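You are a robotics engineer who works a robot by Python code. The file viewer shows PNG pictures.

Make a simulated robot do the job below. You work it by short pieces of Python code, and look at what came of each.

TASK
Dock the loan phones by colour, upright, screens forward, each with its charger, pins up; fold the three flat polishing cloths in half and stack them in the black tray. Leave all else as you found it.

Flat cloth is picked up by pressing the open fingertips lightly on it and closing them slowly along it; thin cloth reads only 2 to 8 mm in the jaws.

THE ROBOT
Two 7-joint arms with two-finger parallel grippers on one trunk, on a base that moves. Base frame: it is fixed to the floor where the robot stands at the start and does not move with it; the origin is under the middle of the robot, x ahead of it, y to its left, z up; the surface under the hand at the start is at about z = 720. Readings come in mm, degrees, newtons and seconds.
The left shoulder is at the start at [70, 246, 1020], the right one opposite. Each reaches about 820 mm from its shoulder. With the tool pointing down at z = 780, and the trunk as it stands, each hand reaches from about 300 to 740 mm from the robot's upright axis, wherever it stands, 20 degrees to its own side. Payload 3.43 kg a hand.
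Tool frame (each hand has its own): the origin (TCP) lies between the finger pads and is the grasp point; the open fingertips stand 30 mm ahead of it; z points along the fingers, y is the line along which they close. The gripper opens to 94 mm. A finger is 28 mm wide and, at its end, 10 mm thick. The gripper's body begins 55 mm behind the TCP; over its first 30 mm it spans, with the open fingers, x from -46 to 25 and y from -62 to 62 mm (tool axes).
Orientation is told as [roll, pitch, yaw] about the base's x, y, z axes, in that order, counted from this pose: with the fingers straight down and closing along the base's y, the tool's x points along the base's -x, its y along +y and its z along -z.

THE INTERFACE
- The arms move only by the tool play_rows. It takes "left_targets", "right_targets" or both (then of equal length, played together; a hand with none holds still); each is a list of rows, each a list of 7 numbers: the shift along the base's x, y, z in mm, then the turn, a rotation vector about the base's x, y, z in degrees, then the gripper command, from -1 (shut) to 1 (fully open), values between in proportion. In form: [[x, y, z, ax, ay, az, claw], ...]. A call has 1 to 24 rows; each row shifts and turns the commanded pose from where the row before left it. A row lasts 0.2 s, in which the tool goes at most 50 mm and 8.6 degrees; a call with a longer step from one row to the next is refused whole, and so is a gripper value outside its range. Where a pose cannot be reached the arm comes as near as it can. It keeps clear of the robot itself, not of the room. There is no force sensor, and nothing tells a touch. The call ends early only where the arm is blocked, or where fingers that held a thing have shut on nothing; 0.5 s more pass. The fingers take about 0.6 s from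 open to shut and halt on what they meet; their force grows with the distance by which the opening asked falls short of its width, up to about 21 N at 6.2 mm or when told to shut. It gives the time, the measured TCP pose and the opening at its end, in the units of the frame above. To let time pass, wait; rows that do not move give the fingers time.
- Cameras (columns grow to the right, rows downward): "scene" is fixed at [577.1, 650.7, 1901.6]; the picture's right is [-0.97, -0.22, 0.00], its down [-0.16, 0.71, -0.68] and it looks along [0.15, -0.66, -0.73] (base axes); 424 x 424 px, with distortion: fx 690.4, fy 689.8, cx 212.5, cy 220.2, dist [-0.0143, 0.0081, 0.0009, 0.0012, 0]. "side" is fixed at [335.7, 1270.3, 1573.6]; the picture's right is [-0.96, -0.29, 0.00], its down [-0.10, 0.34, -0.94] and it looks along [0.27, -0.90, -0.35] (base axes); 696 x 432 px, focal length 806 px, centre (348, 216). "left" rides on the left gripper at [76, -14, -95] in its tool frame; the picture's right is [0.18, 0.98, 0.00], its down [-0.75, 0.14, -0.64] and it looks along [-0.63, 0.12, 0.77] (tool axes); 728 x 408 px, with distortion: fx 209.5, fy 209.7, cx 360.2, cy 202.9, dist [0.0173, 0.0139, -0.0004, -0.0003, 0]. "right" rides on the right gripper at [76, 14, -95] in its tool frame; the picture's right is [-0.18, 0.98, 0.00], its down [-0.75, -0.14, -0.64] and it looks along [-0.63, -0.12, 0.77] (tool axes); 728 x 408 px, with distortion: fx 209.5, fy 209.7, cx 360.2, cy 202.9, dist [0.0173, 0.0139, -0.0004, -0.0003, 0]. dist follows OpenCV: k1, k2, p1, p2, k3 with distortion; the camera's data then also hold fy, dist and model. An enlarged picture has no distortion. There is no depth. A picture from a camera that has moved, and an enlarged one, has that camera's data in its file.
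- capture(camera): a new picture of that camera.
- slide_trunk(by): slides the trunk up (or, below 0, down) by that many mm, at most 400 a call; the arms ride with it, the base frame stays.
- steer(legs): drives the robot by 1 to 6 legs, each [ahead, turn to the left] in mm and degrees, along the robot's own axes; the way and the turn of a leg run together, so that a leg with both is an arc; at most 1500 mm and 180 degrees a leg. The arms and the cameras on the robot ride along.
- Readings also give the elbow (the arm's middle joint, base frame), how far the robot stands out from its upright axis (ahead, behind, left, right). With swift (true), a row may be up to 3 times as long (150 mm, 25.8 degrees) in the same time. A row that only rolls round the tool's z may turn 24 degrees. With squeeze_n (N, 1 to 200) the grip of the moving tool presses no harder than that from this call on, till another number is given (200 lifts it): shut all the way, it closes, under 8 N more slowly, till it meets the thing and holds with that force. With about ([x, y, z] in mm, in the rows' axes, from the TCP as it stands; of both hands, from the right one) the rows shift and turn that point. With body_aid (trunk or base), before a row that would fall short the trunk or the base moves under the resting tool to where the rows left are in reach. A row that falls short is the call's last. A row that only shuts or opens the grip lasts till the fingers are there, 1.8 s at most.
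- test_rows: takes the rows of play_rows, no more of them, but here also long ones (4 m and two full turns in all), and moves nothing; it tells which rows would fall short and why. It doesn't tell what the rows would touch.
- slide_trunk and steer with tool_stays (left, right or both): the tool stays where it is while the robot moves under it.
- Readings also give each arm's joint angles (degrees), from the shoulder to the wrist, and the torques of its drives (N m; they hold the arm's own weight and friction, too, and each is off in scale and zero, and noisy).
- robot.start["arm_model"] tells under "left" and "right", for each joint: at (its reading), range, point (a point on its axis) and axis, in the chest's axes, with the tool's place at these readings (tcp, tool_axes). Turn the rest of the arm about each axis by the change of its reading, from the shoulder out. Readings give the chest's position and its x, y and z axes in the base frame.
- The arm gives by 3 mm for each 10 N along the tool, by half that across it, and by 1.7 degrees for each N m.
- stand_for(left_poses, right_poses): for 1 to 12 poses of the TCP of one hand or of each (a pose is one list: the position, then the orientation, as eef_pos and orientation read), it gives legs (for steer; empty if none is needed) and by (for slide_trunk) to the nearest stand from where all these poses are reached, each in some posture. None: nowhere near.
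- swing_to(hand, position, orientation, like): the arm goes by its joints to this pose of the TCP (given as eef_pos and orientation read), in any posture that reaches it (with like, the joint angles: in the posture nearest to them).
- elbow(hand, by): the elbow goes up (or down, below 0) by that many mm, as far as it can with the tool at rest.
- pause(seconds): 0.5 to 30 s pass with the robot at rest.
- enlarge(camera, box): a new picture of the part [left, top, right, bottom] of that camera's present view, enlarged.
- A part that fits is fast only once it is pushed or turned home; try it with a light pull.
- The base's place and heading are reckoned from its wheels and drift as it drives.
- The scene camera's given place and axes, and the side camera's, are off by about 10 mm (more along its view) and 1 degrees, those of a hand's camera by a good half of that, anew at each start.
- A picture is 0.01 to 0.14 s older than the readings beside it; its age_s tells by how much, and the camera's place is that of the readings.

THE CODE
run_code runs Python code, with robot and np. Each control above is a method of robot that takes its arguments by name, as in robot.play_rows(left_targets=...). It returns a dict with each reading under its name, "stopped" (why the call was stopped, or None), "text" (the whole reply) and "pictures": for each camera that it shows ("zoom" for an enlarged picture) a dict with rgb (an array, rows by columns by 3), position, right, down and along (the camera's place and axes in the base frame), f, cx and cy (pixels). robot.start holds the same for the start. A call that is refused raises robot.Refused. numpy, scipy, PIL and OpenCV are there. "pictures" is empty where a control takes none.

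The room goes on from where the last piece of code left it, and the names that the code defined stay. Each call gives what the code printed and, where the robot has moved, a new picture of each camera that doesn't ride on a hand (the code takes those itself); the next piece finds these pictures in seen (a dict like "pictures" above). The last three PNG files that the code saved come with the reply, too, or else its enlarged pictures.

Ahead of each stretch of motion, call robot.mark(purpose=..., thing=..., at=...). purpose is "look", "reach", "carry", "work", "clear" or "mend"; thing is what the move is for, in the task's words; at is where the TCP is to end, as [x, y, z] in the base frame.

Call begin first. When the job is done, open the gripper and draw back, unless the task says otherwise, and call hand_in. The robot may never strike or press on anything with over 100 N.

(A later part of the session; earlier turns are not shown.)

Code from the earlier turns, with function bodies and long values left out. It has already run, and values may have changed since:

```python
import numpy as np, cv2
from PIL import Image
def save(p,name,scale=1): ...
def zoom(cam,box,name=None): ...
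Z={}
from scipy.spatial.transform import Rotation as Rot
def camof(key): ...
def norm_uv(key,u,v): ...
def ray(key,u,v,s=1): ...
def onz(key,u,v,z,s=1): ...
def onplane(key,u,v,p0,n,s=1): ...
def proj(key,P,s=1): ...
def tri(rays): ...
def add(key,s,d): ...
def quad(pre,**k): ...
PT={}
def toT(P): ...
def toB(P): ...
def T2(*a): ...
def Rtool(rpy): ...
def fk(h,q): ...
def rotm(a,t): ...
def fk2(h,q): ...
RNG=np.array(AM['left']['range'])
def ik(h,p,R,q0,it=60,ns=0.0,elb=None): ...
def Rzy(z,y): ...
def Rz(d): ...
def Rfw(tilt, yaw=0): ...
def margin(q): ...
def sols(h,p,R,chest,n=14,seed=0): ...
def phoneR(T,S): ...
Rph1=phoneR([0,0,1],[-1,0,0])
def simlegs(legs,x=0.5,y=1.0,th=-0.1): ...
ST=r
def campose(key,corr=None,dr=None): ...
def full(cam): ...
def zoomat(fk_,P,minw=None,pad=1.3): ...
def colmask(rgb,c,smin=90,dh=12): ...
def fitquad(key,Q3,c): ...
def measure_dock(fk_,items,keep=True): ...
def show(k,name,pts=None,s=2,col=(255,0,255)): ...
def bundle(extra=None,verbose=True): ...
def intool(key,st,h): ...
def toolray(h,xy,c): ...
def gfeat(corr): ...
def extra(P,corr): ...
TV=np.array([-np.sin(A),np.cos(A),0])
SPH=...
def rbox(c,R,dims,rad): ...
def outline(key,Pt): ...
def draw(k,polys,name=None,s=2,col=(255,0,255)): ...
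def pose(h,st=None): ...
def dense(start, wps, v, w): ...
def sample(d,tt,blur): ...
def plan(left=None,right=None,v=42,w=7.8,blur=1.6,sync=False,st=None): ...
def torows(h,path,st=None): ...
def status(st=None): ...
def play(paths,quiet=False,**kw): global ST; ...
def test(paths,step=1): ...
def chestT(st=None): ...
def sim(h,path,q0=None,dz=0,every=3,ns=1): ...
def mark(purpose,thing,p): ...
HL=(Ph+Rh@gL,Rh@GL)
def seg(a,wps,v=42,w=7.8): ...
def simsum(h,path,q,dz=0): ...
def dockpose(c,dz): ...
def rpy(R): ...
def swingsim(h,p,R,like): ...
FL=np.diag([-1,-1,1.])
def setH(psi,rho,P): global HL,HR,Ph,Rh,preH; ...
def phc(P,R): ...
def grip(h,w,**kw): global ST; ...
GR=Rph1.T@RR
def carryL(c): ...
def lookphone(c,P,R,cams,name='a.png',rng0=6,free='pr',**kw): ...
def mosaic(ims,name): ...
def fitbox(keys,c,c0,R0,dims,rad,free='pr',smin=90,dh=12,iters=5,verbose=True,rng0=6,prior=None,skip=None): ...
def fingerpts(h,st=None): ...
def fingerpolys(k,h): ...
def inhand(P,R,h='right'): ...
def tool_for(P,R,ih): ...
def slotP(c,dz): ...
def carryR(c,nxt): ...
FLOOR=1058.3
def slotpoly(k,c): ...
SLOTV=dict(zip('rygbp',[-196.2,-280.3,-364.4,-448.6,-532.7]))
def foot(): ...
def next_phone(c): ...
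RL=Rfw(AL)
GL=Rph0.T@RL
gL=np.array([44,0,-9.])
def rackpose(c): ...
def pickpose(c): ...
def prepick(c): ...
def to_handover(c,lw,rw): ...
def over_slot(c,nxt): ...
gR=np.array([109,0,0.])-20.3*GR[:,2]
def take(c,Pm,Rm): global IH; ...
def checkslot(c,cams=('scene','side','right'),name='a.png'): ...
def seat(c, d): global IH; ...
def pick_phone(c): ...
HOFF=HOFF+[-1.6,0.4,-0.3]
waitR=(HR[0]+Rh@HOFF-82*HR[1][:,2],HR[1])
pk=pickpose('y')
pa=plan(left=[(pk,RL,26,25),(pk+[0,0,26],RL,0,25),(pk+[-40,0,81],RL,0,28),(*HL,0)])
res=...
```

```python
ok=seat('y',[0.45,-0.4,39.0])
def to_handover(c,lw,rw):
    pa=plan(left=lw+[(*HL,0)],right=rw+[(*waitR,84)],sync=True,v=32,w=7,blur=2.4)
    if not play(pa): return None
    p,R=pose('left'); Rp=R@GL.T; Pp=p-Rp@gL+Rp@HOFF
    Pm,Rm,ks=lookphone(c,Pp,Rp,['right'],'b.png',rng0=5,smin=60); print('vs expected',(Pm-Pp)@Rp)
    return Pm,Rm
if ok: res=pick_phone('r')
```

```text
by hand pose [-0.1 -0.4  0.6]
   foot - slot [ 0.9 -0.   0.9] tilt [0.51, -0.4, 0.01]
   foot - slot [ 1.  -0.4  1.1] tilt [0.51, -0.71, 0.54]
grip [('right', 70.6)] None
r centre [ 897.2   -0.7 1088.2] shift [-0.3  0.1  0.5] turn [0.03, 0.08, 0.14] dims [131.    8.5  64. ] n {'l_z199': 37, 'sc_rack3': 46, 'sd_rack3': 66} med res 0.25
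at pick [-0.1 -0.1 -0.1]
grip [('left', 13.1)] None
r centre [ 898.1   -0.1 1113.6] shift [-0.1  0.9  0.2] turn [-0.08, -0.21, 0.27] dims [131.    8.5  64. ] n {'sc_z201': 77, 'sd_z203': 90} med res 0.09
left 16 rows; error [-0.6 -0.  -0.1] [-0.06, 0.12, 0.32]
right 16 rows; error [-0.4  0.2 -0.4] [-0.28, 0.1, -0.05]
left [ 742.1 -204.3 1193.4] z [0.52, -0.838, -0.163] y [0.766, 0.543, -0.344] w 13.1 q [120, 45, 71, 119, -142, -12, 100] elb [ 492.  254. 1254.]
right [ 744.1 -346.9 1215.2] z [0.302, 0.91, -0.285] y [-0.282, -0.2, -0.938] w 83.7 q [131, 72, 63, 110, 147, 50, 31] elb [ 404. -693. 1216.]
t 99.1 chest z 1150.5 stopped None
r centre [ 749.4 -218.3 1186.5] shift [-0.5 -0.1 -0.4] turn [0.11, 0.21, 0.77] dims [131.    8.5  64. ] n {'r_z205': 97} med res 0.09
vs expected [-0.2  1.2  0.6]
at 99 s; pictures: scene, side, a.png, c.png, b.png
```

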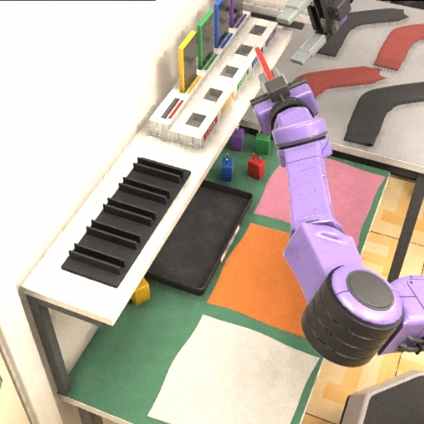

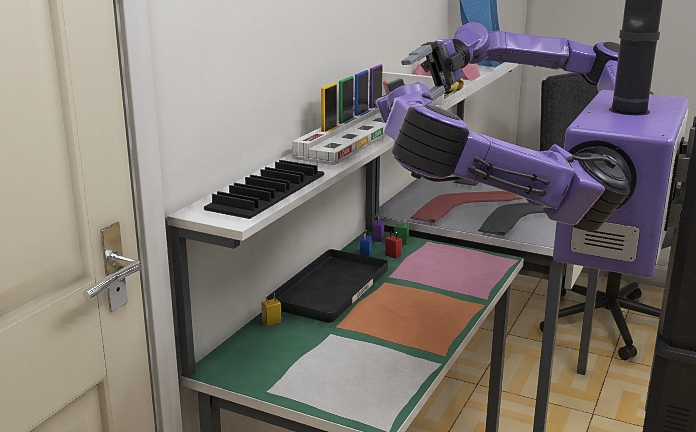

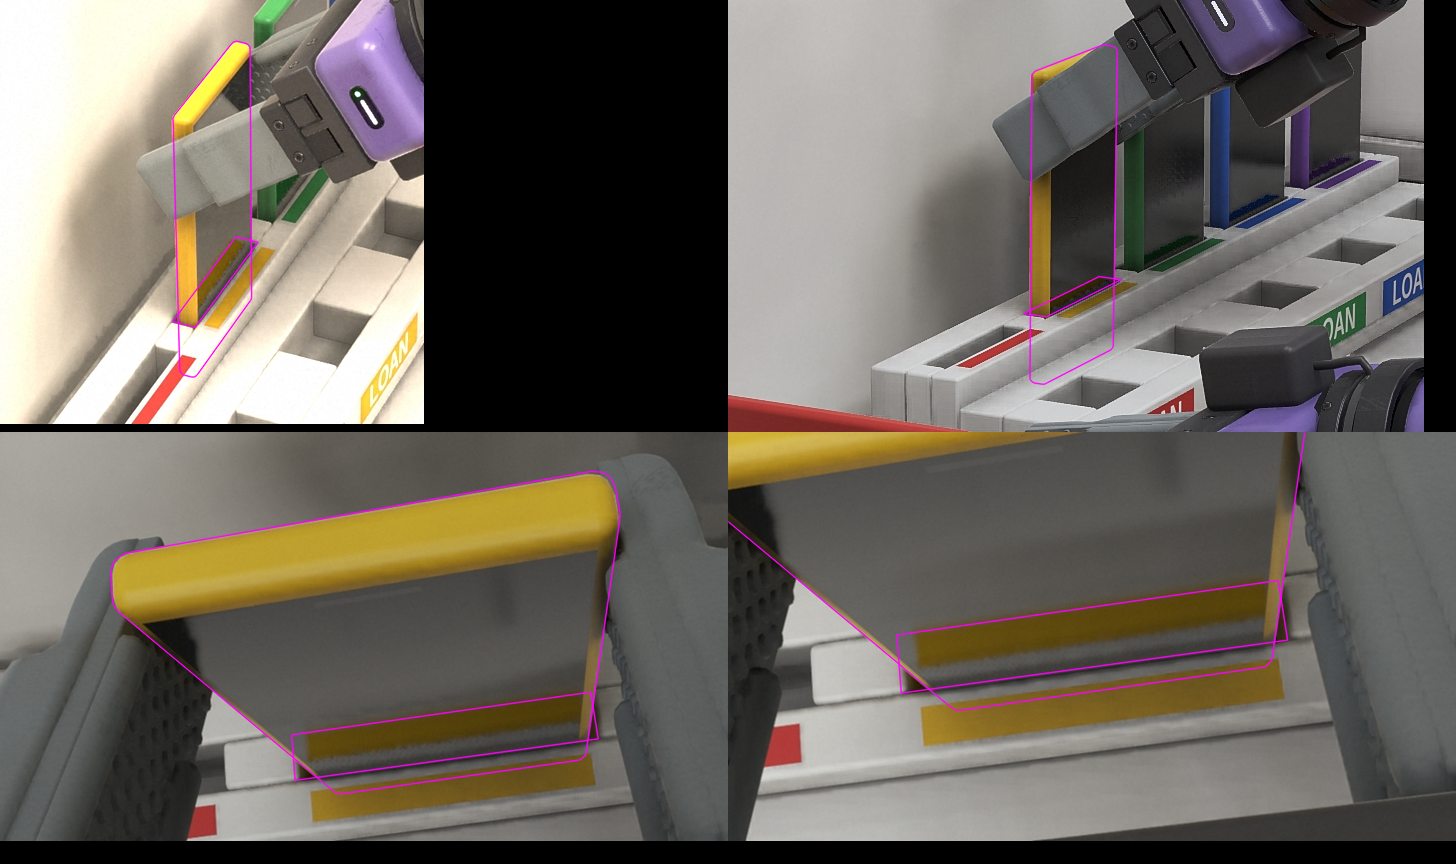

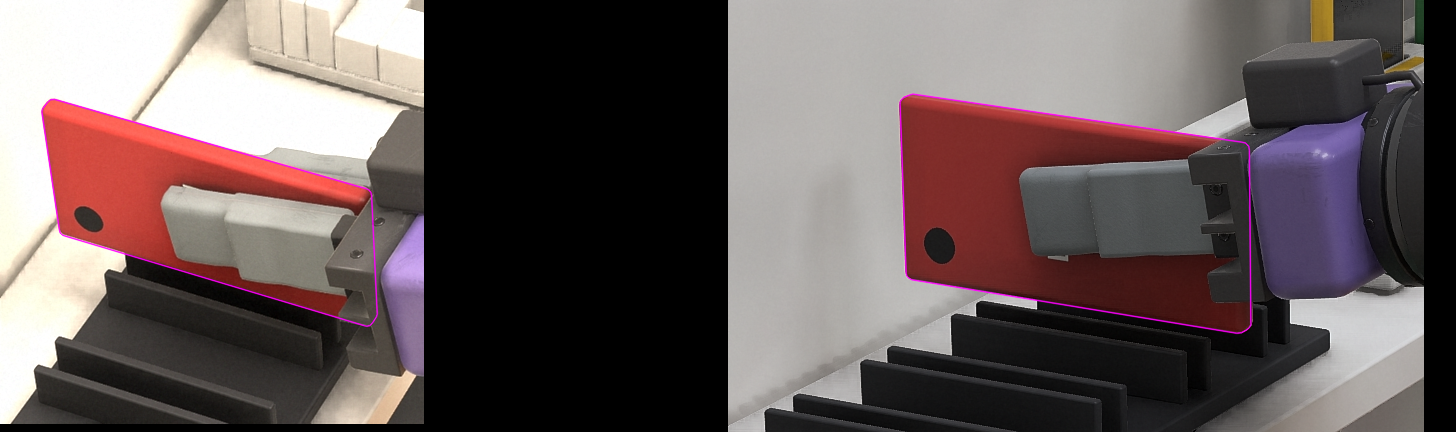

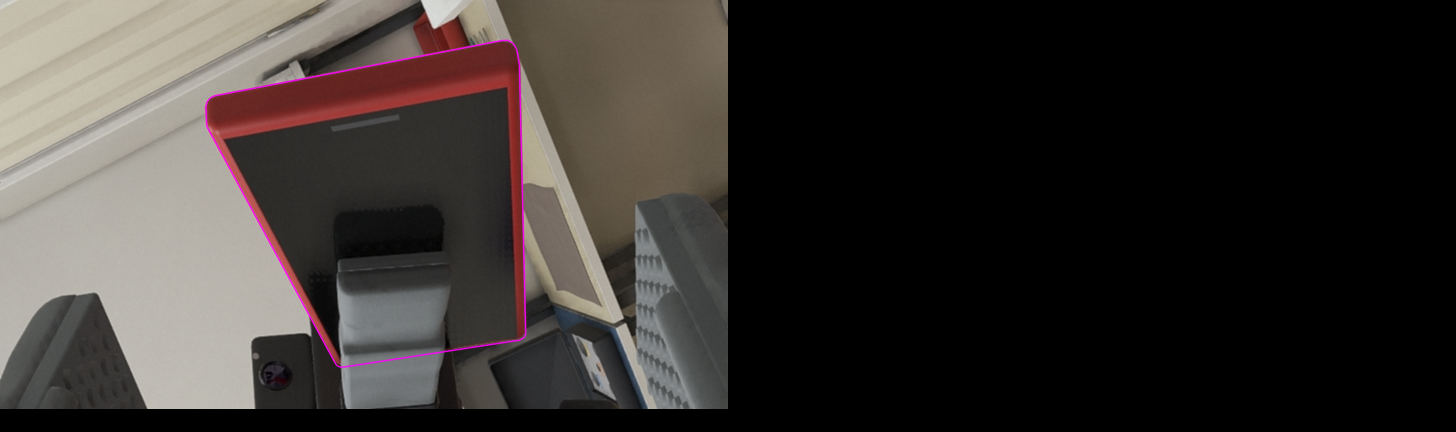

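```python
RES_R=res
CH={}
for c in 'rgbpy':
    a,b=toT(PT[f'pin_{c}1']),toT(PT[f'pin_{c}2']); m=(a+b)/2; ang=np.degrees(np.arctan2(*(a-b)[[1,0]])); CH[c]=(m,ang); print(c,m,round(ang,1),np.linalg.norm(a-b).round(1))
ZC=np.mean([v[2] for n,v in PT.items() if n.startswith('cl_')]); print('cloth z',ZC)
for c in 'rbpy':
    keys=['sc_y','sd_y','l_1t'] if c=='y' else ['sc_ch','sd_ch','l_1t','l_tab']
    f=fitbox(keys,c,np.r_[CH[c][0][:2],741.5],Rz(CH[c][1]),[36,24.5,48],2,free='prd',rng0=3,prior=[2,2,2,.01,.01,3,3,3,3])
print('post',[toT(onz('sd_ch',*uv,717,2)) for uv in [(487,377),(577,384)]],toT(onz('l_1t',148,585,717,2)))
print('tray rim',[toT(onz('l_1t',*p,744,2)) for p in [(600,470),(400,520),(795,620)]],[toT(onz('r_tab',*p,744,2)) for p in [(630,479),(630,644),(455,560),(800,560)]])
print('rim z',T2(('sd_tab',765,295,2),('sc_tab',524,416,3)),T2(('sd_tab',686,361,2),('sc_tab',444,549,3)))
print('bracket',T2(('sd_left',603,567,2),('r_rack',770,186,2)),toT(onplane('sd_left',603,567,toB([0,240,0]),TV,2)),toT(onplane('sd_left',653,521,toB([0,247,0]),TV,2)),toT(onplane('sd_left',653,470,toB([0,247,0]),TV,2)))
print('nb shelf',toT(onplane('sd_right',742,597,toB([0,-612,0]),TV,2)),toT(onplane('sd_right',690,642,toB([0,-620,0]),TV,2)))
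print('nb table',T2(('sc_ch',731,64,2),('sd_ch',1128,188,2)))
def armspheres(h,q,w,c=None,C=None):
    if c is None: c,C=chestT()
    p,R,pts,axs=fk2(h,q); p=c+C@p; R=C@R; pts=c+pts@C.T; axs=axs@C.T
    a6=axs[5]*(-np.sign(axs[5]@R[:,2])); S=[]
    for z,r in ((-120,38),(-150,36),(-185,42)): S.append((p+R@[0,0,z],r,'wrist'))
    h6=pts[5]+42*a6; S.append((h6,48,'j6'))
    for s in np.linspace(.2,1,5): S.append((h6+(pts[4]-h6)*s,40,'fore'))
    S.append((pts[3],62,'elbow')); S.append(((pts[3]+pts[4])/2,52,'fore'))
    S.append((p+R@[85,-14 if h=='left' else 14,-105],20,'cam'))
    return S,p,R
S,_,_=armspheres('left',ST['left_joint angles'],13); S2,_,_=armspheres('right',ST['right_joint angles'],84)
ims=[]
for cam in ('scene','side'):
    k=full(cam); im=show(k,None,None,2)
    for P,r,n in S+S2:
        uv=proj(k,toB(P))[0]; d=(toB(P)-campose(k)[0])@campose(k)[1][:,2]; cv2.circle(im,(int(uv[0]*2),int(uv[1]*2)),int(2*r*Z[k]['f']/d),(0,255,0),1)
    Image.fromarray(im).save('a.png' if cam=='scene' else 'b.png')
```

```text
r [ 849.3 -461.   784.7] -14.7 19.3
g [ 865.6 -551.9  784.7] 8.9 19.1
b [ 913.4 -428.8  784.8] 107.0 19.3
p [ 929.8 -542.8  784.7] 102.8 19.5
y [942.2 -13.1 784.6] 56.6 18.9
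cloth z 718.2487997975131
r centre [ 848.9 -460.6  742.4] shift [-0.4  0.4  0.9] turn [0.0, -0.0, 1.23] dims [35.4 25.1 49.3] n {'sc_ch': 59, 'sd_ch': 67, 'l_1t': 18, 'l_tab': 20} med res 0.1
b centre [ 912.9 -428.5  742.5] shift [-0.5  0.3  1. ] turn [0.0, -0.0, -0.53] dims [35.5 25.4 49. ] n {'sc_ch': 57, 'sd_ch': 53, 'l_1t': 18, 'l_tab': 19} med res 0.12
p centre [ 929.3 -542.6  742.8] shift [-0.4  0.2  1.3] turn [0.0, -0.0, -0.43] dims [36.  25.2 48.2] n {'sc_ch': 39, 'sd_ch': 59, 'l_1t': 18, 'l_tab': 20} med res 0.17
y centre [941.9 -12.8 742.2] shift [-0.3  0.3  0.7] turn [0.0, -0.0, 1.12] dims [36.  25.1 49.7] n {'sc_y': 45, 'sd_y': 102, 'l_1t': 18} med res 0.11
post [array([ 985.9, -581.4,  717. ]), array([ 968.9, -586.1,  717. ])] [ 986.7 -587.8  717. ]
tray rim [array([ 813.8, -226.6,  744. ]), array([ 880.4, -372.7,  744. ]), array([897.2, -64.8, 744. ])] [array([ 809.4, -219.4,  744. ]), array([ 988.6, -211.6,  744. ]), array([ 889.9, -371.4,  744. ]), array([890.9, -65.3, 744. ])]
rim z (array([ 818.3, -270.5,  740.2]), array([0.5, 0.5])) (array([ 824.7, -173.6,  736.1]), array([0.8, 0.8]))
bracket (array([ 857.3,  233. , 1004.5]), array([0.8, 0.8])) [ 852.9  240.  1008.7] [ 829.1  247.  1031. ] [ 828.2  247.  1047.6]
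nb shelf [ 789.4 -612.  1069.9] [ 811.2 -620.  1049.1]
nb table (array([ 872.5, -628.4,  760.1]), array([0.1, 0.1]))
at 99 s; pictures: a.png, b.png
```

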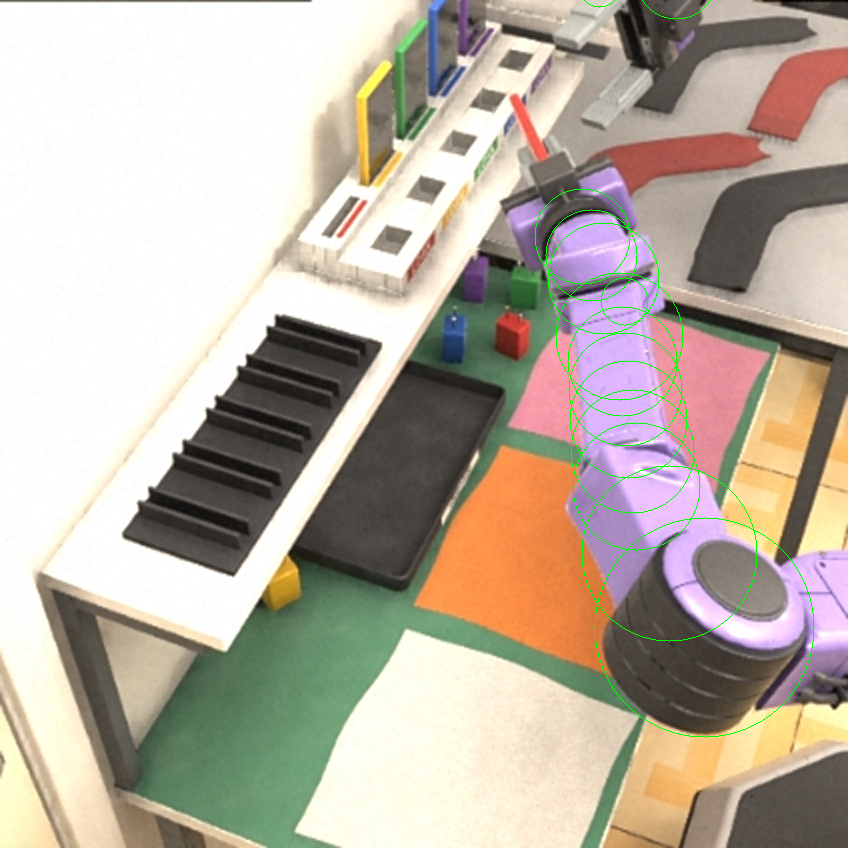

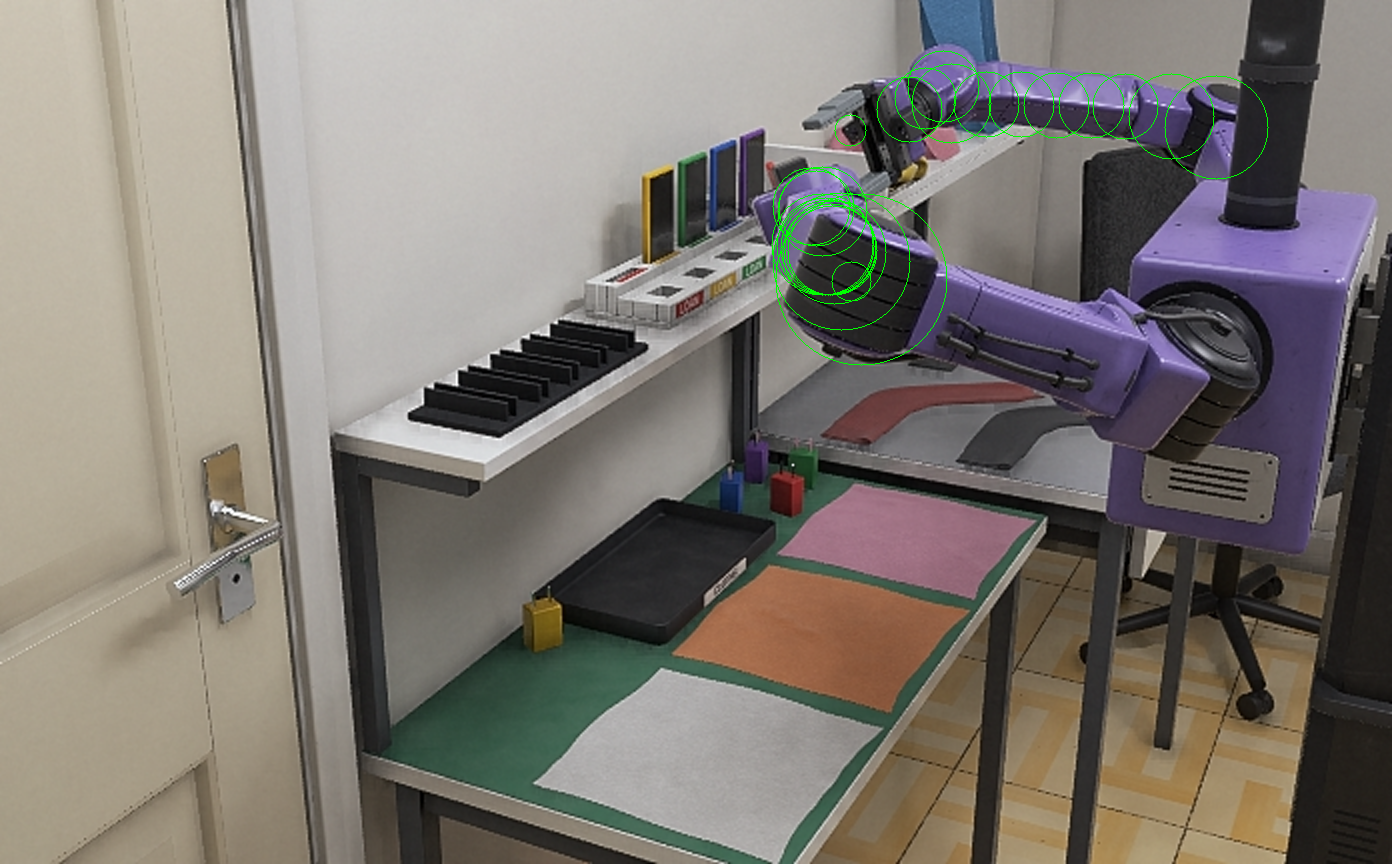

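```python
ims=[]
for h,cam in (('right','side'),('right','left'),('left','scene'),('left','right')):
    c,C=chestT(); p,R,pts,axs=fk2(h,ST[h+'_joint angles']); W=c+C@pts[5]; a6=C@axs[5]; Rw=C@R; a6=a6*np.sign(a6@Rw[:,2])
    k=zoomat(full(cam),toB(W+SPH*90),pad=1.0); im=show(k,None,None,1)
    uv=proj(k,toB([W,W+50*a6,W+80*Rw[:,2],c+C@pts[4]])).astype(int)
    for j,col in ((1,(255,0,0)),(2,(0,255,0)),(3,(255,255,0))): cv2.line(im,tuple(uv[0]),tuple(uv[j]),col,1)
    cv2.polylines(im,[outline(k,W+SPH*60).astype(np.int32)],True,(0,255,255),1); ims.append(im)
mosaic(ims,'a.png')
```

```text
at 99 s; pictures: a.png
```

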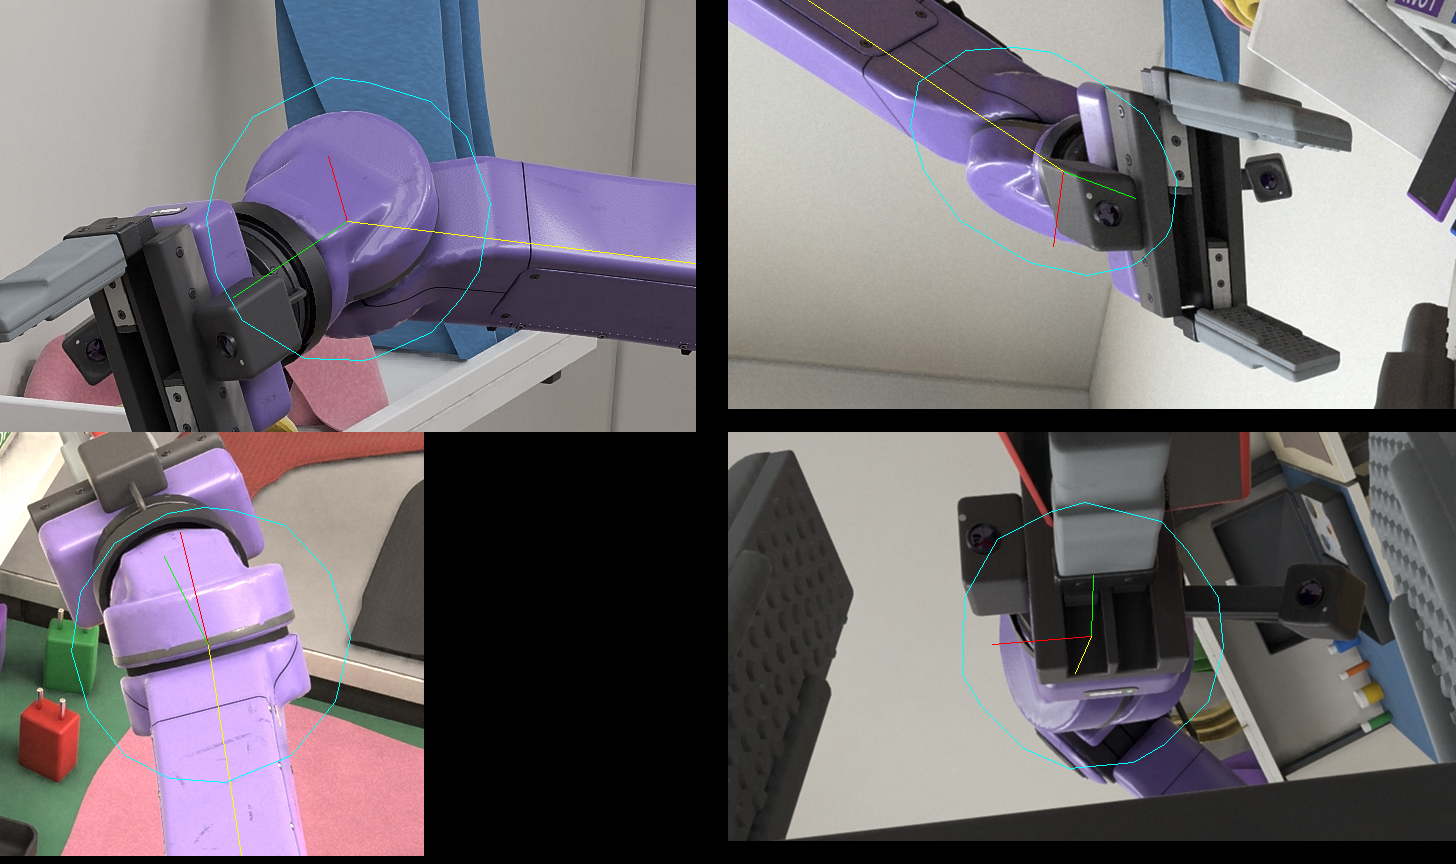

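```python
CHD=[25.2,35.6,49]; ZT=717.7; PKU=886.6
CHP={'r':([848.9,-460.7],-14.2+90),'g':([865.3,-551.7],8.9-90),'b':([913.0,-428.6],16.7),'p':([929.4,-542.6],12.6),'y':([941.9,-12.9],-32.8)}
CHP={c:(np.r_[p,ZT],Rz(a)) for c,(p,a) in CHP.items()}
def abox(u0,u1,v0,v1,z0,z1): return (np.array([u0+u1,v0+v1,z0+z1])/2,np.eye(3),np.array([u1-u0,v1-v0,z1-z0])/2)
ENV={'table':abox(543,990,-603,247,690,717.7),'wall':abox(990,1100,-2000,2000,0,2500),'shelf':abox(819,990,-603,247,1028,1048),'brR':abox(845,990,-603,-575,1003,1028),'brL':abox(845,990,218,245,1003,1028),
 'postR':abox(964,990,-603,-575,717,1028),'postL':abox(964,990,218,245,717,1028),'nbtable':abox(428,990,-1500,-605,690,757),'sock':abox(480,910,-1400,-625,750,768),'nbshelf':abox(785,990,-1500,-610,1068,1160),'nbbr':abox(808,990,-650,-615,1047,1070),'nbpost':abox(960,990,-650,-612,757,1070),
 'dockF':abox(855,922,-582,-147,1048,1077.5),'dockB':abox(922,962,-582,-147,1048,1090.2),'phones':abox(931,946,-566,-163,1090,1190),'rack':abox(847,948,-87,195,1048,1074),
 'trayF':abox(816,822,-373,-63,717,744),'trayB':abox(984,990,-373,-63,717,744),'trayL':abox(816,990,-68,-62,717,744),'trayR':abox(816,990,-374,-368,717,744)}
for c,(p,R) in CHP.items(): ENV['ch'+c]=(p+[0,0,33.5],R,np.array([12.6,17.8,33.5]))
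def boxpts(x0,x1,y0,y1,z0,z1,st=9):
    g=np.array(np.meshgrid(*[np.linspace(a,b,max(2,int(abs(b-a)/st)+1)) for a,b in ((x0,x1),(y0,y1),(z0,z1))])).reshape(3,-1).T; return g
BODY=np.vstack([boxpts(-25,25,-46,46,-105,-53),boxpts(-46,-25,-17,17,-97,-55)])
def handpts(w):
    P=[BODY]
    for s in(-1,1): P+=[boxpts(-14,14,s*w/2,s*(w/2+10),1,30,7),boxpts(-14,14,s*w/2,s*(w/2+15.5),-55,1)]
    return np.vstack(P)
def dbox(P,b):
    q=np.abs((P-b[0])@b[1])-b[2]; return np.linalg.norm(np.clip(q,0,None),axis=1)+np.minimum(q.max(1),0)
def clear(h,path,q0=None,dz=0,ignore=(),held=None,thr=15,verbose=True):
    c,C=chestT(); c=c+[0,0,dz]; q=np.array(ST[h+'_joint angles'] if q0 is None else q0,float); best={}; Q=[q]; err=0
    for i,(p,R,g) in enumerate(path):
        q,e,pts=ik(h,(p-c)@C,C.T@R,q,it=14,ns=.5); pts=c+pts@C.T; Q.append(q); err=max(err,e)
        parts={'hand':(p+handpts(max(g,held[1] if held else 0))@R.T,0),'cam':(p+np.array([[85,-14 if h=='left' else 14,-105],[55,0,-115]])@R.T,20),'flange':(p+np.array([[0,0,-118],[0,0,-150]])@R.T,38),'wrist':(pts[5:6],55),'fore':(pts[5]+np.linspace(0,1,9)[:,None]*(pts[4]-pts[5]),43),'elbow':(np.array([pts[3],(pts[3]+pts[4])/2]),65)}
        if held: parts['held']=(p+held[0]@R.T,0)
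        for n,b in ENV.items():
            if n in ignore: continue
            for pn,(P,r) in parts.items():
                d=dbox(P,b).min()-r
                if d<best.get((n,pn),(1e9,))[0]: best[(n,pn)]=(d,i)
    Q=np.array(Q)
    if verbose:
        print(f'  {h} {len(path)} rows; min',Q.min(0).round(0),'max',Q.max(0).round(0),'dq',np.abs(np.diff(Q,axis=0)).max().round(0),'err',round(err,1))
        print('     close:',[(a,b,round(d),i) for (a,b),(d,i) in sorted(best.items(),key=lambda t:t[1][0]) if d<thr])
    return q
CT_={'r':58,'g':45,'b':45,'p':45,'y':45}
def chgrip(c):
    R=Rfw(CT_[c])@(np.eye(3) if c=='y' else FL); return np.array([0,0,41.])-19*R[:,2],R
def chtool(c,P,R):
    g,G=chgrip(c); return P+R@g,R@G
def pocket(c,dz): return np.array([PKU,SLOTV[c],FLOOR+dz])
def heldpts(c):
    g,G=chgrip(c); return ((boxpts(-12.6,12.6,-17.8,17.8,0,49)-g)@G,35.6)
def seg2(a,wps,v=42,w=7.8,blur=2.0):
    d=dense(a,wps,v,w); n=int(np.ceil(d[0][-1]+blur)); return sample(d,-blur/2+np.arange(1,n+1)/n*(d[0][-1]+blur),blur)
def slerp(Ra,Rb,s): return Rot.from_rotvec(s*Rot.from_matrix(Rb@Ra.T).as_rotvec()).as_matrix()@Ra
def ch_in(c,a):
    t,R=chtool(c,*CHP[c]); pre=t-50*R[:,2]
    v1=np.array([745,a[0][1]*.8+.2*pre[1],1130]); v2=np.array([735,pre[1],pre[2]+95])
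    return [(v1,slerp(a[1],R,.2),54),(v2,slerp(a[1],R,.85),54),(pre,R,54)]
def ch_out(c):
    t,R=chtool(c,*CHP[c]); e,E=chtool(c,pocket(c,26),np.eye(3))
    return [(t+[-5,0,35],R,0,18),(np.array([745,t[1]*.85+.15*e[1],t[2]+130]),slerp(R,E,.2),0),(np.array([750,t[1]*.25+.75*e[1],1165]),slerp(R,E,.85),0),(e+[-25,0,28],E,0),(e,E,0,14)]
IHp=((np.zeros(3)-gR)@GR,GR.T); a=(*tool_for(slotP('r',0),Rph1,IHp),71); q=np.array([142,0,38,75,85,45,65.]); a0=a; gone=[]
for c in 'rbgp':
    print(c); pin=seg2(a,[(a[0]-55*a[1][:,2],a[1],a[2],25)]+ch_in(c,a)+[(*chtool(c,*CHP[c]),50,20)]); q=clear('right',pin,q,ignore=gone); gone.append('ch'+c)
    po=seg2((*pin[-1][:2],0),ch_out(c)); q=clear('right',po,q,ignore=gone,held=heldpts(c)); a=(*chtool(c,pocket(c,0),np.eye(3)),46)
p,R=pose('left'); t,Ry=chtool('y',*CHP['y']); pre=t-50*Ry[:,2]
yin=[(p-92*R[:,2],R,40,32),([730,0,1020],slerp(R,Ry,.6),54),([770,pre[1]+50,880],Ry,54),(pre,Ry,54)]
pin=seg2((p,R,32),yin+[(t,Ry,50,20)]); print('y'); q=clear('left',pin); po=seg2((t,Ry,0),ch_out('y')); q=clear('left',po,q,ignore=['chy'],held=heldpts('y'))
```

```text
r
  right 22 rows; min [  77.    0.   38.   57.   57.   43. -101.] max [149.  79.  71. 130. 124.  61.  67.] dq 21.0 err 0.0
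     close: [('shelf', 'wrist', -11, 17), ('brR', 'wrist', -10, 18), ('phones', 'hand', -7, 0), ('shelf', 'fore', 1, 17), ('brR', 'fore', 2, 18), ('nbshelf', 'wrist', 5, 16), ('nbbr', 'wrist', 7, 17), ('chr', 'hand', 7, 18), ('chg', 'hand', 12, 21)]
  right 21 rows; min [  77.   12.   70.   57.   64.   54. -100.] max [124.  72.  80. 120. 118.  92.  34.] dq 14.0 err 0.0
     close: [('shelf', 'wrist', -8, 3), ('brR', 'wrist', -6, 2), ('shelf', 'fore', 4, 3), ('table', 'held', 5, 0), ('brR', 'fore', 6, 2), ('dockF', 'held', 7, 20), ('shelf', 'cam', 14, 4)]
b
  right 21 rows; min [83. 12. 55. 70. 27. 18. 33.] max [125.  76.  76. 131.  64.  91.  61.] dq 12.0 err 0.0
     close: [('chb', 'hand', 7, 19), ('dockF', 'hand', 11, 0)]
  right 20 rows; min [83. 43. 54. 76. 24. 18. 26.] max [128.  79.  75. 132.  54.  85.  61.] dq 11.0 err 0.0
     close: [('table', 'held', 5, 0), ('dockF', 'held', 7, 19)]
g
  right 20 rows; min [77. 23. 56. 50. 15. 73. 27.] max [126.  69.  75. 129.  53. 117.  98.] dq 14.0 err 0.0
     close: [('chg', 'hand', 7, 16), ('shelf', 'wrist', 8, 14), ('dockF', 'hand', 9, 0), ('chp', 'hand', 11, 19)]
  right 20 rows; min [77. 23. 50. 50. 20. 77. 37.] max [133.  59.  75. 126.  52. 110.  99.] dq 14.0 err 0.0
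     close: [('table', 'held', 5, 0), ('dockF', 'held', 7, 19), ('shelf', 'wrist', 10, 3)]
p
  right 20 rows; min [91. 39. 33. 65. 39. -2. 29.] max [125.  94.  74. 133.  81.  84.  43.] dq 10.0 err 0.0
     close: [('chp', 'hand', 7, 18), ('dockF', 'hand', 9, 0), ('postR', 'hand', 10, 19)]
  right 20 rows; min [93. 39. 33. 65. 40. -2. 12.] max [125.  95.  78. 127.  81.  84.  43.] dq 14.0 err 0.0
     close: [('table', 'held', 5, 0), ('dockF', 'held', 7, 19), ('brR', 'cam', 10, 4)]
y
  left 21 rows; min [  95.    7.   13.   58. -142.  -17.   40.] max [ 160.   63.   73.  133. -102.   18.  100.] dq 17.0 err 0.0
     close: [('chy', 'hand', 7, 19), ('wall', 'hand', 14, 20)]
  left 22 rows; min [  95.  -23.    7.   58. -105.  -63.   -4.] max [170.  15.  49. 125.  15.  31.  86.] dq 30.0 err 69.6
     close: [('table', 'held', 5, 0), ('dockF', 'held', 7, 21)]
at 99 s; pictures: none, as the robot has not moved
```

```python
CT_={'r':46,'g':45,'b':45,'p':45,'y':45}
ENV['phones']=abox(932,945,-566,-163,1090,1190)
def ch_pre(c):
    t,R=chtool(c,*CHP[c]); return t-46*R[:,2],R
def ch_in(c,a,v1=True):
    pre,R=ch_pre(c); w=[]
    if v1: w.append((np.array([755,a[0][1]*.75+.25*pre[1],1120]),slerp(a[1],R,.2),54))
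    side=c in 'rg'
    v2=np.array([735,pre[1],pre[2]+35]) if side else np.array([765,pre[1]-(pre[0]-765)*R[1,2]/R[0,2]*.6,pre[2]+70])
    return w+[(v2,slerp(a[1],R,.92),54),(pre,R,54,30)]
def ch_out(c):
    t,R=chtool(c,*CHP[c]); e,E=chtool(c,pocket(c,25),np.eye(3)); side=c in 'rg'
    v=np.array([745,t[1]*.9+.1*e[1],t[2]+(60 if side else 110)]) if c!='y' else np.array([760,t[1]+20,t[2]+110])
    return [(t+[-4,0,22 if side else 38],R,0,16),(v,slerp(R,E,.1),0),(np.array([770,t[1]*.25+.75*e[1],1140]),slerp(R,E,.85),0),(e+[-30,0,22],E,0),(e,E,0,14)]
DZ=-90
a=(*tool_for(slotP('r',0),Rph1,IHp),71); q=np.array([142,0,38,75,85,45,65.]); gone=[]
Rr=ch_pre('r')[1]; B_R=(np.array([760,-300,1200.]),slerp(a[1],Rr,.25),54)
pb=seg2(a,[(a[0]-55*a[1][:,2],a[1],71,25),B_R]); q=clear('right',pb,q); a=(B_R[0]+[0,0,DZ],B_R[1],54)
for c in 'rbgp':
    print(c); pin=seg2(a,([(a[0]-50*a[1][:,2],a[1],a[2],25)] if c!='r' else [])+ch_in(c,a,c!='r')+[(*chtool(c,*CHP[c]),50,20)]); q=clear('right',pin,q,ignore=gone,dz=DZ,thr=25); gone.append('ch'+c)
    po=seg2((*pin[-1][:2],0),ch_out(c)); q=clear('right',po,q,ignore=gone,held=heldpts(c),dz=DZ,thr=25); a=(*chtool(c,pocket(c,0),np.eye(3)),46)
p,R=pose('left'); pre,Ry=ch_pre('y'); t=chtool('y',*CHP['y'])[0]
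S_L=(np.array([720,0,1100.]),Rfw(48,-28),54)
pb=seg2((p,R,32),[(p-92*R[:,2],R,40,32),S_L]); q=clear('left',pb); print(q.round())
pin=seg2((S_L[0]+[0,0,DZ],S_L[1],54),[([780,pre[1]+50,870],Ry,54),(pre,Ry,54),(t,Ry,50,20)]); print('y'); q=clear('left',pin,q,dz=DZ,thr=25); po=seg2((t,Ry,0),ch_out('y')); q=clear('left',po,q,ignore=['chy'],held=heldpts('y'),dz=DZ,thr=25)
```

```text
right 8 rows; min [140.   0.  38.  75.  69.  45.  42.] max [151.  48.  57. 121.  85.  60.  65.] dq 11.0 err 0.0
     close: [('phones', 'hand', -6, 0)]
r
  right 16 rows; min [  81.   48.   56.   65.   67.   49. -106.] max [149.  84.  77. 126. 127.  69.  42.] dq 19.0 err 0.0
     close: [('chg', 'hand', 2, 15), ('chr', 'hand', 5, 12), ('shelf', 'hand', 18, 2), ('chb', 'hand', 19, 15), ('table', 'hand', 23, 15)]
  right 20 rows; min [  80.   14.   77.   65.   56.   51. -104.] max [127.  78.  85. 122. 123.  93.  35.] dq 18.0 err 0.0
     close: [('chg', 'hand', 3, 0), ('table', 'held', 4, 0), ('dockF', 'held', 6, 19), ('shelf', 'hand', 16, 10), ('shelf', 'held', 23, 12), ('dockB', 'held', 23, 19)]
b
  right 21 rows; min [91. 14. 63. 73. 41. 30. 34.] max [129.  79.  81. 129.  56.  93.  44.] dq 11.0 err 0.0
     close: [('chb', 'hand', 7, 19), ('dockF', 'hand', 9, 0), ('trayR', 'hand', 20, 20), ('table', 'hand', 23, 20)]
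  right 20 rows; min [91. 50. 61. 87. 38. 30. 16.] max [130.  80.  80. 131.  57.  91.  41.] dq 9.0 err 0.0
     close: [('table', 'held', 4, 0), ('dockF', 'held', 6, 19), ('dockB', 'held', 23, 19), ('shelf', 'hand', 23, 11)]
g
  right 21 rows; min [92. 29. 56. 65. 19. 83. 17.] max [132.  65.  80. 123.  57. 122.  95.] dq 10.0 err 0.0
     close: [('chg', 'hand', 6, 17), ('dockF', 'hand', 9, 0), ('chp', 'hand', 11, 20), ('shelf', 'hand', 23, 6), ('table', 'hand', 23, 20)]
  right 19 rows; min [92. 29. 47. 65. 27. 85. 27.] max [139.  54.  77. 121.  58. 112.  98.] dq 13.0 err 0.0
     close: [('table', 'held', 4, 0), ('dockF', 'held', 6, 18), ('shelf', 'hand', 15, 10), ('chp', 'hand', 18, 0), ('shelf', 'held', 22, 11), ('dockB', 'held', 23, 18)]
p
  right 21 rows; min [91. 41. 61. 77. 51. 23. 13.] max [131.  92.  78. 126.  76.  91.  29.] dq 8.0 err 0.0
     close: [('chp', 'hand', 7, 19), ('dockF', 'hand', 9, 0), ('postR', 'hand', 10, 20), ('nbtable', 'hand', 19, 20), ('brR', 'cam', 22, 15), ('table', 'hand', 23, 20)]
  right 20 rows; min [91. 56. 59. 77. 51. 23.  4.] max [127.  95.  83. 125.  76.  92.  21.] dq 10.0 err 0.0
     close: [('table', 'held', 4, 0), ('dockF', 'held', 6, 19), ('postR', 'hand', 15, 0), ('brR', 'cam', 17, 4), ('dockB', 'held', 23, 19), ('shelf', 'hand', 25, 11), ('shelf', 'cam', 25, 5)]
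  left 11 rows; min [ 119.    2.    3.  119. -142.  -12.   66.] max [ 170.   58.   73.  132. -105.   22.  100.] dq 22.0 err 84.7
     close: []
[ 170.    2.    3.  130. -129.   22.   97.]
y
  left 12 rows; min [ 111.    2.    2.   71. -129.   -1.   55.] max [ 170.   38.   18.  130. -108.   22.   97.] dq 11.0 err 53.5
     close: [('chy', 'hand', 7, 10), ('wall', 'hand', 14, 11), ('trayL', 'hand', 17, 11), ('table', 'hand', 23, 11)]
  left 22 rows; min [ 111.  -16.    5.   45. -108.  -78.   18.] max [170.  20.  59. 125. -31.  21.  79.] dq 19.0 err 7.4
     close: [('table', 'held', 4, 0), ('dockF', 'held', 6, 21), ('shelf', 'hand', 16, 12), ('wall', 'hand', 19, 0), ('shelf', 'held', 22, 13), ('dockB', 'held', 23, 21), ('shelf', 'fore', 24, 2), ('trayL', 'hand', 24, 0), ('shelf', 'wrist', 25, 3)]
at 99 s; pictures: none, as the robot has not moved
```

```python
WJ=np.array([1,1,1,1,12,12,12.])
def ik(h,p,R,q0,it=60,ns=0.0,elb=None):
    q=np.array(q0,float); mid=RNG.mean(1);hr=(RNG[:,1]-RNG[:,0])/2
    for k in range(it):
        pp,RR_,pts,axs=fk2(h,q); e=np.r_[p-pp,200*Rot.from_matrix(R@RR_.T).as_rotvec()]
        J=np.vstack([np.cross(axs,pp-pts).T,200*axs.T]); Jw=J*WJ
        dq=np.degrees(WJ*(Jw.T@np.linalg.solve(Jw@Jw.T+25*np.eye(6),e)))
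        if ns and k<it-8:
            u=(q-mid)/hr; g=-ns*(u**7)*8; d2=(np.eye(7)-np.linalg.pinv(J)@J)@g; dq+=d2/max(1,np.abs(d2).max()/1.5)
        m=np.abs(dq).max()
        if m>15: dq*=15/m
        q=np.clip(q+dq,RNG[:,0],RNG[:,1])
    pp,RR_,pts,axs=fk2(h,q)
    return q,np.linalg.norm(np.r_[p-pp,200*Rot.from_matrix(R@RR_.T).as_rotvec()]),pts
for c,(p_,R_) in CHP.items():
    ENV['ch'+c]=(p_+[0,0,24.5],R_,np.array([12.6,17.8,24.5])); ENV['pin'+c]=(p_+[0,0,58],R_,np.array([2,11.5,9.5]))
CT_['r']=49
a=(B_R[0]+[0,0,DZ],B_R[1],54); q=np.array([140,50,60,115,75,60,40.]); c='r'
pin=seg2(a,ch_in(c,a,False)+[(*chtool(c,*CHP[c]),50,20)]); q=clear('right',pin,q,dz=DZ,thr=25)
po=seg2((*pin[-1][:2],0),ch_out(c)); q=clear('right',po,q,ignore=['chr','pinr'],held=heldpts(c),dz=DZ,thr=25)
p,R=pose('left')
pb=seg2((p,R,32),[(p-92*R[:,2],R,40,32),S_L]); q=clear('left',pb); print(q.round())
pin=seg2((S_L[0]+[0,0,DZ],S_L[1],54),[([780,pre[1]+50,870],Ry,54),(pre,Ry,54),(t,Ry,50,20)]); print('y'); q=clear('left',pin,q,dz=DZ,thr=25); print(q.round()); po=seg2((t,Ry,0),ch_out('y')); q=clear('left',po,q,ignore=['chy','piny'],held=heldpts('y'),dz=DZ,thr=25); print(q.round())
up=lambda path:[(p_+[0,0,-DZ],R_,g_) for p_,R_,g_ in path]
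allp=pb[1::2]+up(pin[1::2])+up(po[1::2])+up(po[-1:]); test({'left':allp})
```

```text
right 16 rows; min [  93.   50.   46.   66.   65.   50. -107.] max [142.  83.  63. 126. 137.  65.  40.] dq 19.0 err 0.0
     close: [('chr', 'hand', 7, 15), ('ping', 'hand', 10, 14), ('pinr', 'hand', 13, 12), ('brR', 'wrist', 17, 12), ('chg', 'hand', 18, 15), ('shelf', 'hand', 18, 2), ('chb', 'hand', 19, 15), ('table', 'hand', 24, 15)]
  right 20 rows; min [  92.   13.   59.   66.   51.   52. -105.] max [122.  77.  89. 120. 134. 100.  30.] dq 17.0 err 0.0
     close: [('table', 'held', 4, 0), ('dockF', 'held', 6, 19), ('ping', 'hand', 12, 0), ('shelf', 'hand', 17, 10), ('chg', 'hand', 22, 0), ('dockB', 'held', 23, 19), ('shelf', 'held', 23, 12)]
  left 11 rows; min [ 119.   45.   71.  119. -142.  -68.   46.] max [122.  70.  75. 132. -78. -12. 100.] dq 16.0 err 0.0
     close: []
[121.  69.  75. 129. -78. -68.  55.]
y
  left 12 rows; min [ 92.  34.  60.  71. -94. -68.   7.] max [121.  73.  75. 129. -74. -21.  55.] dq 10.0 err 0.0
     close: [('chy', 'hand', 7, 10), ('piny', 'hand', 13, 10), ('wall', 'hand', 14, 11), ('trayL', 'hand', 17, 11), ('table', 'hand', 23, 11)]
[ 92.  34.  60.  71. -74. -21.   7.]
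  left 22 rows; min [  92.  -12.   60.   45. -106.  -96.    7.] max [125.  65.  86. 125. -69. -21. 100.] dq 14.0 err 0.0
     close: [('table', 'held', 4, 0), ('dockF', 'held', 6, 21), ('shelf', 'hand', 16, 12), ('wall', 'hand', 19, 0), ('shelf', 'held', 22, 13), ('dockB', 'held', 23, 21), ('trayL', 'hand', 24, 0), ('shelf', 'wrist', 25, 3)]
[119. -12.  83.  45. -71. -91.  85.]
left hand would fall short: row 4, 5, 6 (row 4: joint 1, 5 at its end (1 is at the shoulder); short by 56.0 mm and 16.0 degrees; another posture of the arm reaches the last pose; with body_aid the robot looks for a place from which the rows are in reach)
at 99 s; pictures: scene, side
```

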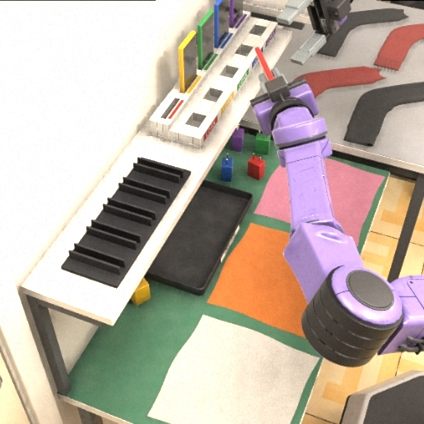

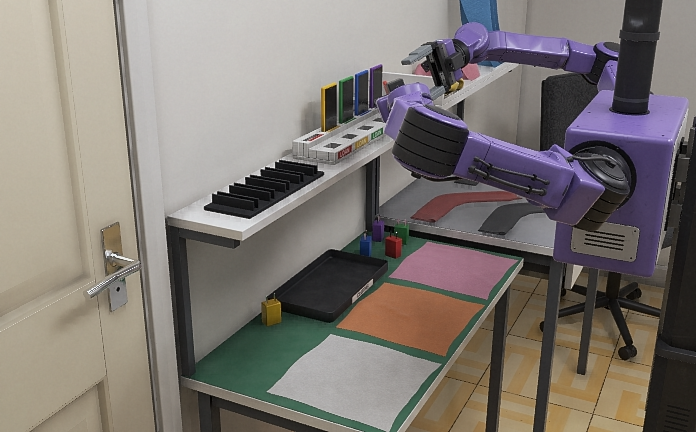

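```python
WJ=np.ones(7)
for S_L,mid_ in (((np.array([750,10,1110.]),Rfw(45,-10),54),(np.array([745,-60,1165.]),Rfw(20,-22),46)),((np.array([750,0,1120.]),Rfw(40,-5),54),None)):
    wl=[(p-92*R[:,2],R,40,32)]+([mid_] if mid_ else [])+[S_L]
    pb=seg2((p,R,32),wl); q=clear('left',pb); print(q.round())
    pin=seg2((S_L[0]+[0,0,DZ],S_L[1],54),[([780,pre[1]+50,870],slerp(S_L[1],Ry,.8),54),(pre,Ry,54),(t,Ry,50,20)]); q=clear('left',pin,q,dz=DZ,thr=25); print(q.round()); po=seg2((t,Ry,0),ch_out('y')); q=clear('left',po,q,ignore=['chy','piny'],held=heldpts('y'),dz=DZ,thr=25); print(q.round())
    allp=pb[1::2]+up(pin[1::2])+up(po[1::2])+up(po[-1:]); test({'left':allp[:24]}); test({'left':pb})
```

```text
left 14 rows; min [ 120.   45.   53.  119. -142.  -68.   79.] max [143.  62.  72. 135. -87.  -6. 100.] dq 10.0 err 0.0
     close: []
[137.  60.  57. 127. -87. -68.  80.]
  left 12 rows; min [  91.   34.   52.   71. -102.  -68.    7.] max [137.  69.  61. 127. -75. -21.  80.] dq 11.0 err 0.0
     close: [('chy', 'hand', 7, 10), ('piny', 'hand', 13, 10), ('wall', 'hand', 14, 11), ('trayL', 'hand', 17, 11), ('table', 'hand', 23, 11)]
[ 91.  34.  61.  71. -75. -21.   7.]
  left 22 rows; min [  91.  -13.   45.   45. -107.  -87.    7.] max [139.  59.  74. 125. -59. -21.  95.] dq 15.0 err 0.0
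     close: [('table', 'held', 4, 0), ('dockF', 'held', 6, 21), ('shelf', 'hand', 16, 12), ('wall', 'hand', 19, 0), ('shelf', 'held', 22, 13), ('dockB', 'held', 23, 21), ('trayL', 'hand', 24, 0), ('shelf', 'wrist', 25, 3)]
[124. -13.  74.  45. -63. -86.  83.]
every row is in reach
every row is in reach
  left 13 rows; min [ 120.   45.   42.  119. -142.  -65.   77.] max [155.  59.  72. 133. -93.  -5. 100.] dq 11.0 err 0.0
     close: []
[146.  53.  49. 129. -93. -65.  94.]
  left 12 rows; min [  94.   32.   44.   71. -108.  -65.    5.] max [146.  67.  56. 129. -70. -17.  94.] dq 13.0 err 0.0
     close: [('chy', 'hand', 7, 10), ('piny', 'hand', 13, 10), ('wall', 'hand', 14, 11), ('trayL', 'hand', 17, 11), ('table', 'hand', 23, 11)]
[ 94.  32.  56.  71. -70. -19.   5.]
  left 22 rows; min [  94.  -13.   35.   45. -110.  -84.    5.] max [143.  54.  71. 125. -56. -14.  93.] dq 19.0 err 0.0
     close: [('table', 'held', 4, 0), ('dockF', 'held', 6, 21), ('shelf', 'hand', 16, 12), ('wall', 'hand', 19, 0), ('shelf', 'held', 22, 13), ('dockB', 'held', 23, 21), ('trayL', 'hand', 24, 0), ('shelf', 'wrist', 25, 3)]
[126. -13.  71.  45. -60. -84.  83.]
every row is in reach
every row is in reach
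at 99 s; pictures: scene, side
```

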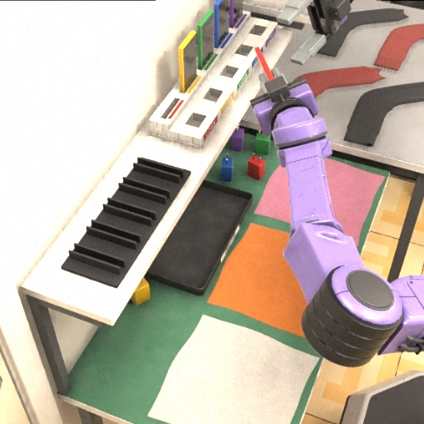

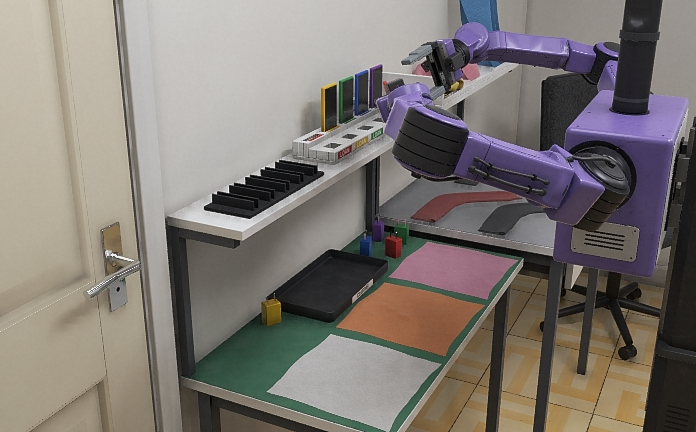

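```python
S_L=(np.array([750,10,1110.]),Rfw(45,-10),54); mid_=(np.array([745,-60,1165.]),Rfw(20,-22),46)
if take('r',*RES_R): res=over_slot('r',[mid_,S_L])
```

```text
grip [('right', 63.7)] None
r centre [ 750.  -218.4 1186.7] shift [ 0.6 -0.1  0.1] turn [-0.09, -0.02, -0.07] dims [131.    8.5  64. ] n {'r_z217': 88} med res 0.08
in hand [-88.8  -0.4  83. ] grip point [ 0.1 -0.4 20. ] [0.01, 0.32, -0.02]
grip [('left', 32.2)] None
left 20 rows; error [-0.6  0.3 -0.9] [0.07, -0.01, -0.29]
right 20 rows; error [-0.8  0.7  0.5] [0.16, 0.08, 0.2]
left [ 749.4   10.3 1109.1] z [0.696, -0.125, -0.707] y [0.179, 0.984, 0.001] w 54.1 q [154, 51, 38, 127, -85, -54, 79] elb [ 400.  279. 1319.]
right [ 921.3 -195.9 1216.3] z [0.815, 0.004, -0.579] y [0.003, -1.0, -0.003] w 63.7 q [141, 0, 41, 70, 93, 51, 53] elb [ 503. -403. 1363.]
t 106.7 chest z 1150.9 stopped None
by hand pose [-1.   1.1 37.5]
   foot - slot [-0.2  3.  39.4] tilt [0.84, -0.13, 0.31]
   foot - slot [ 0.1  0.1 39. ] tilt [0.11, -0.17, 0.12]
at 107 s; pictures: scene, side, b.png, a.png
```

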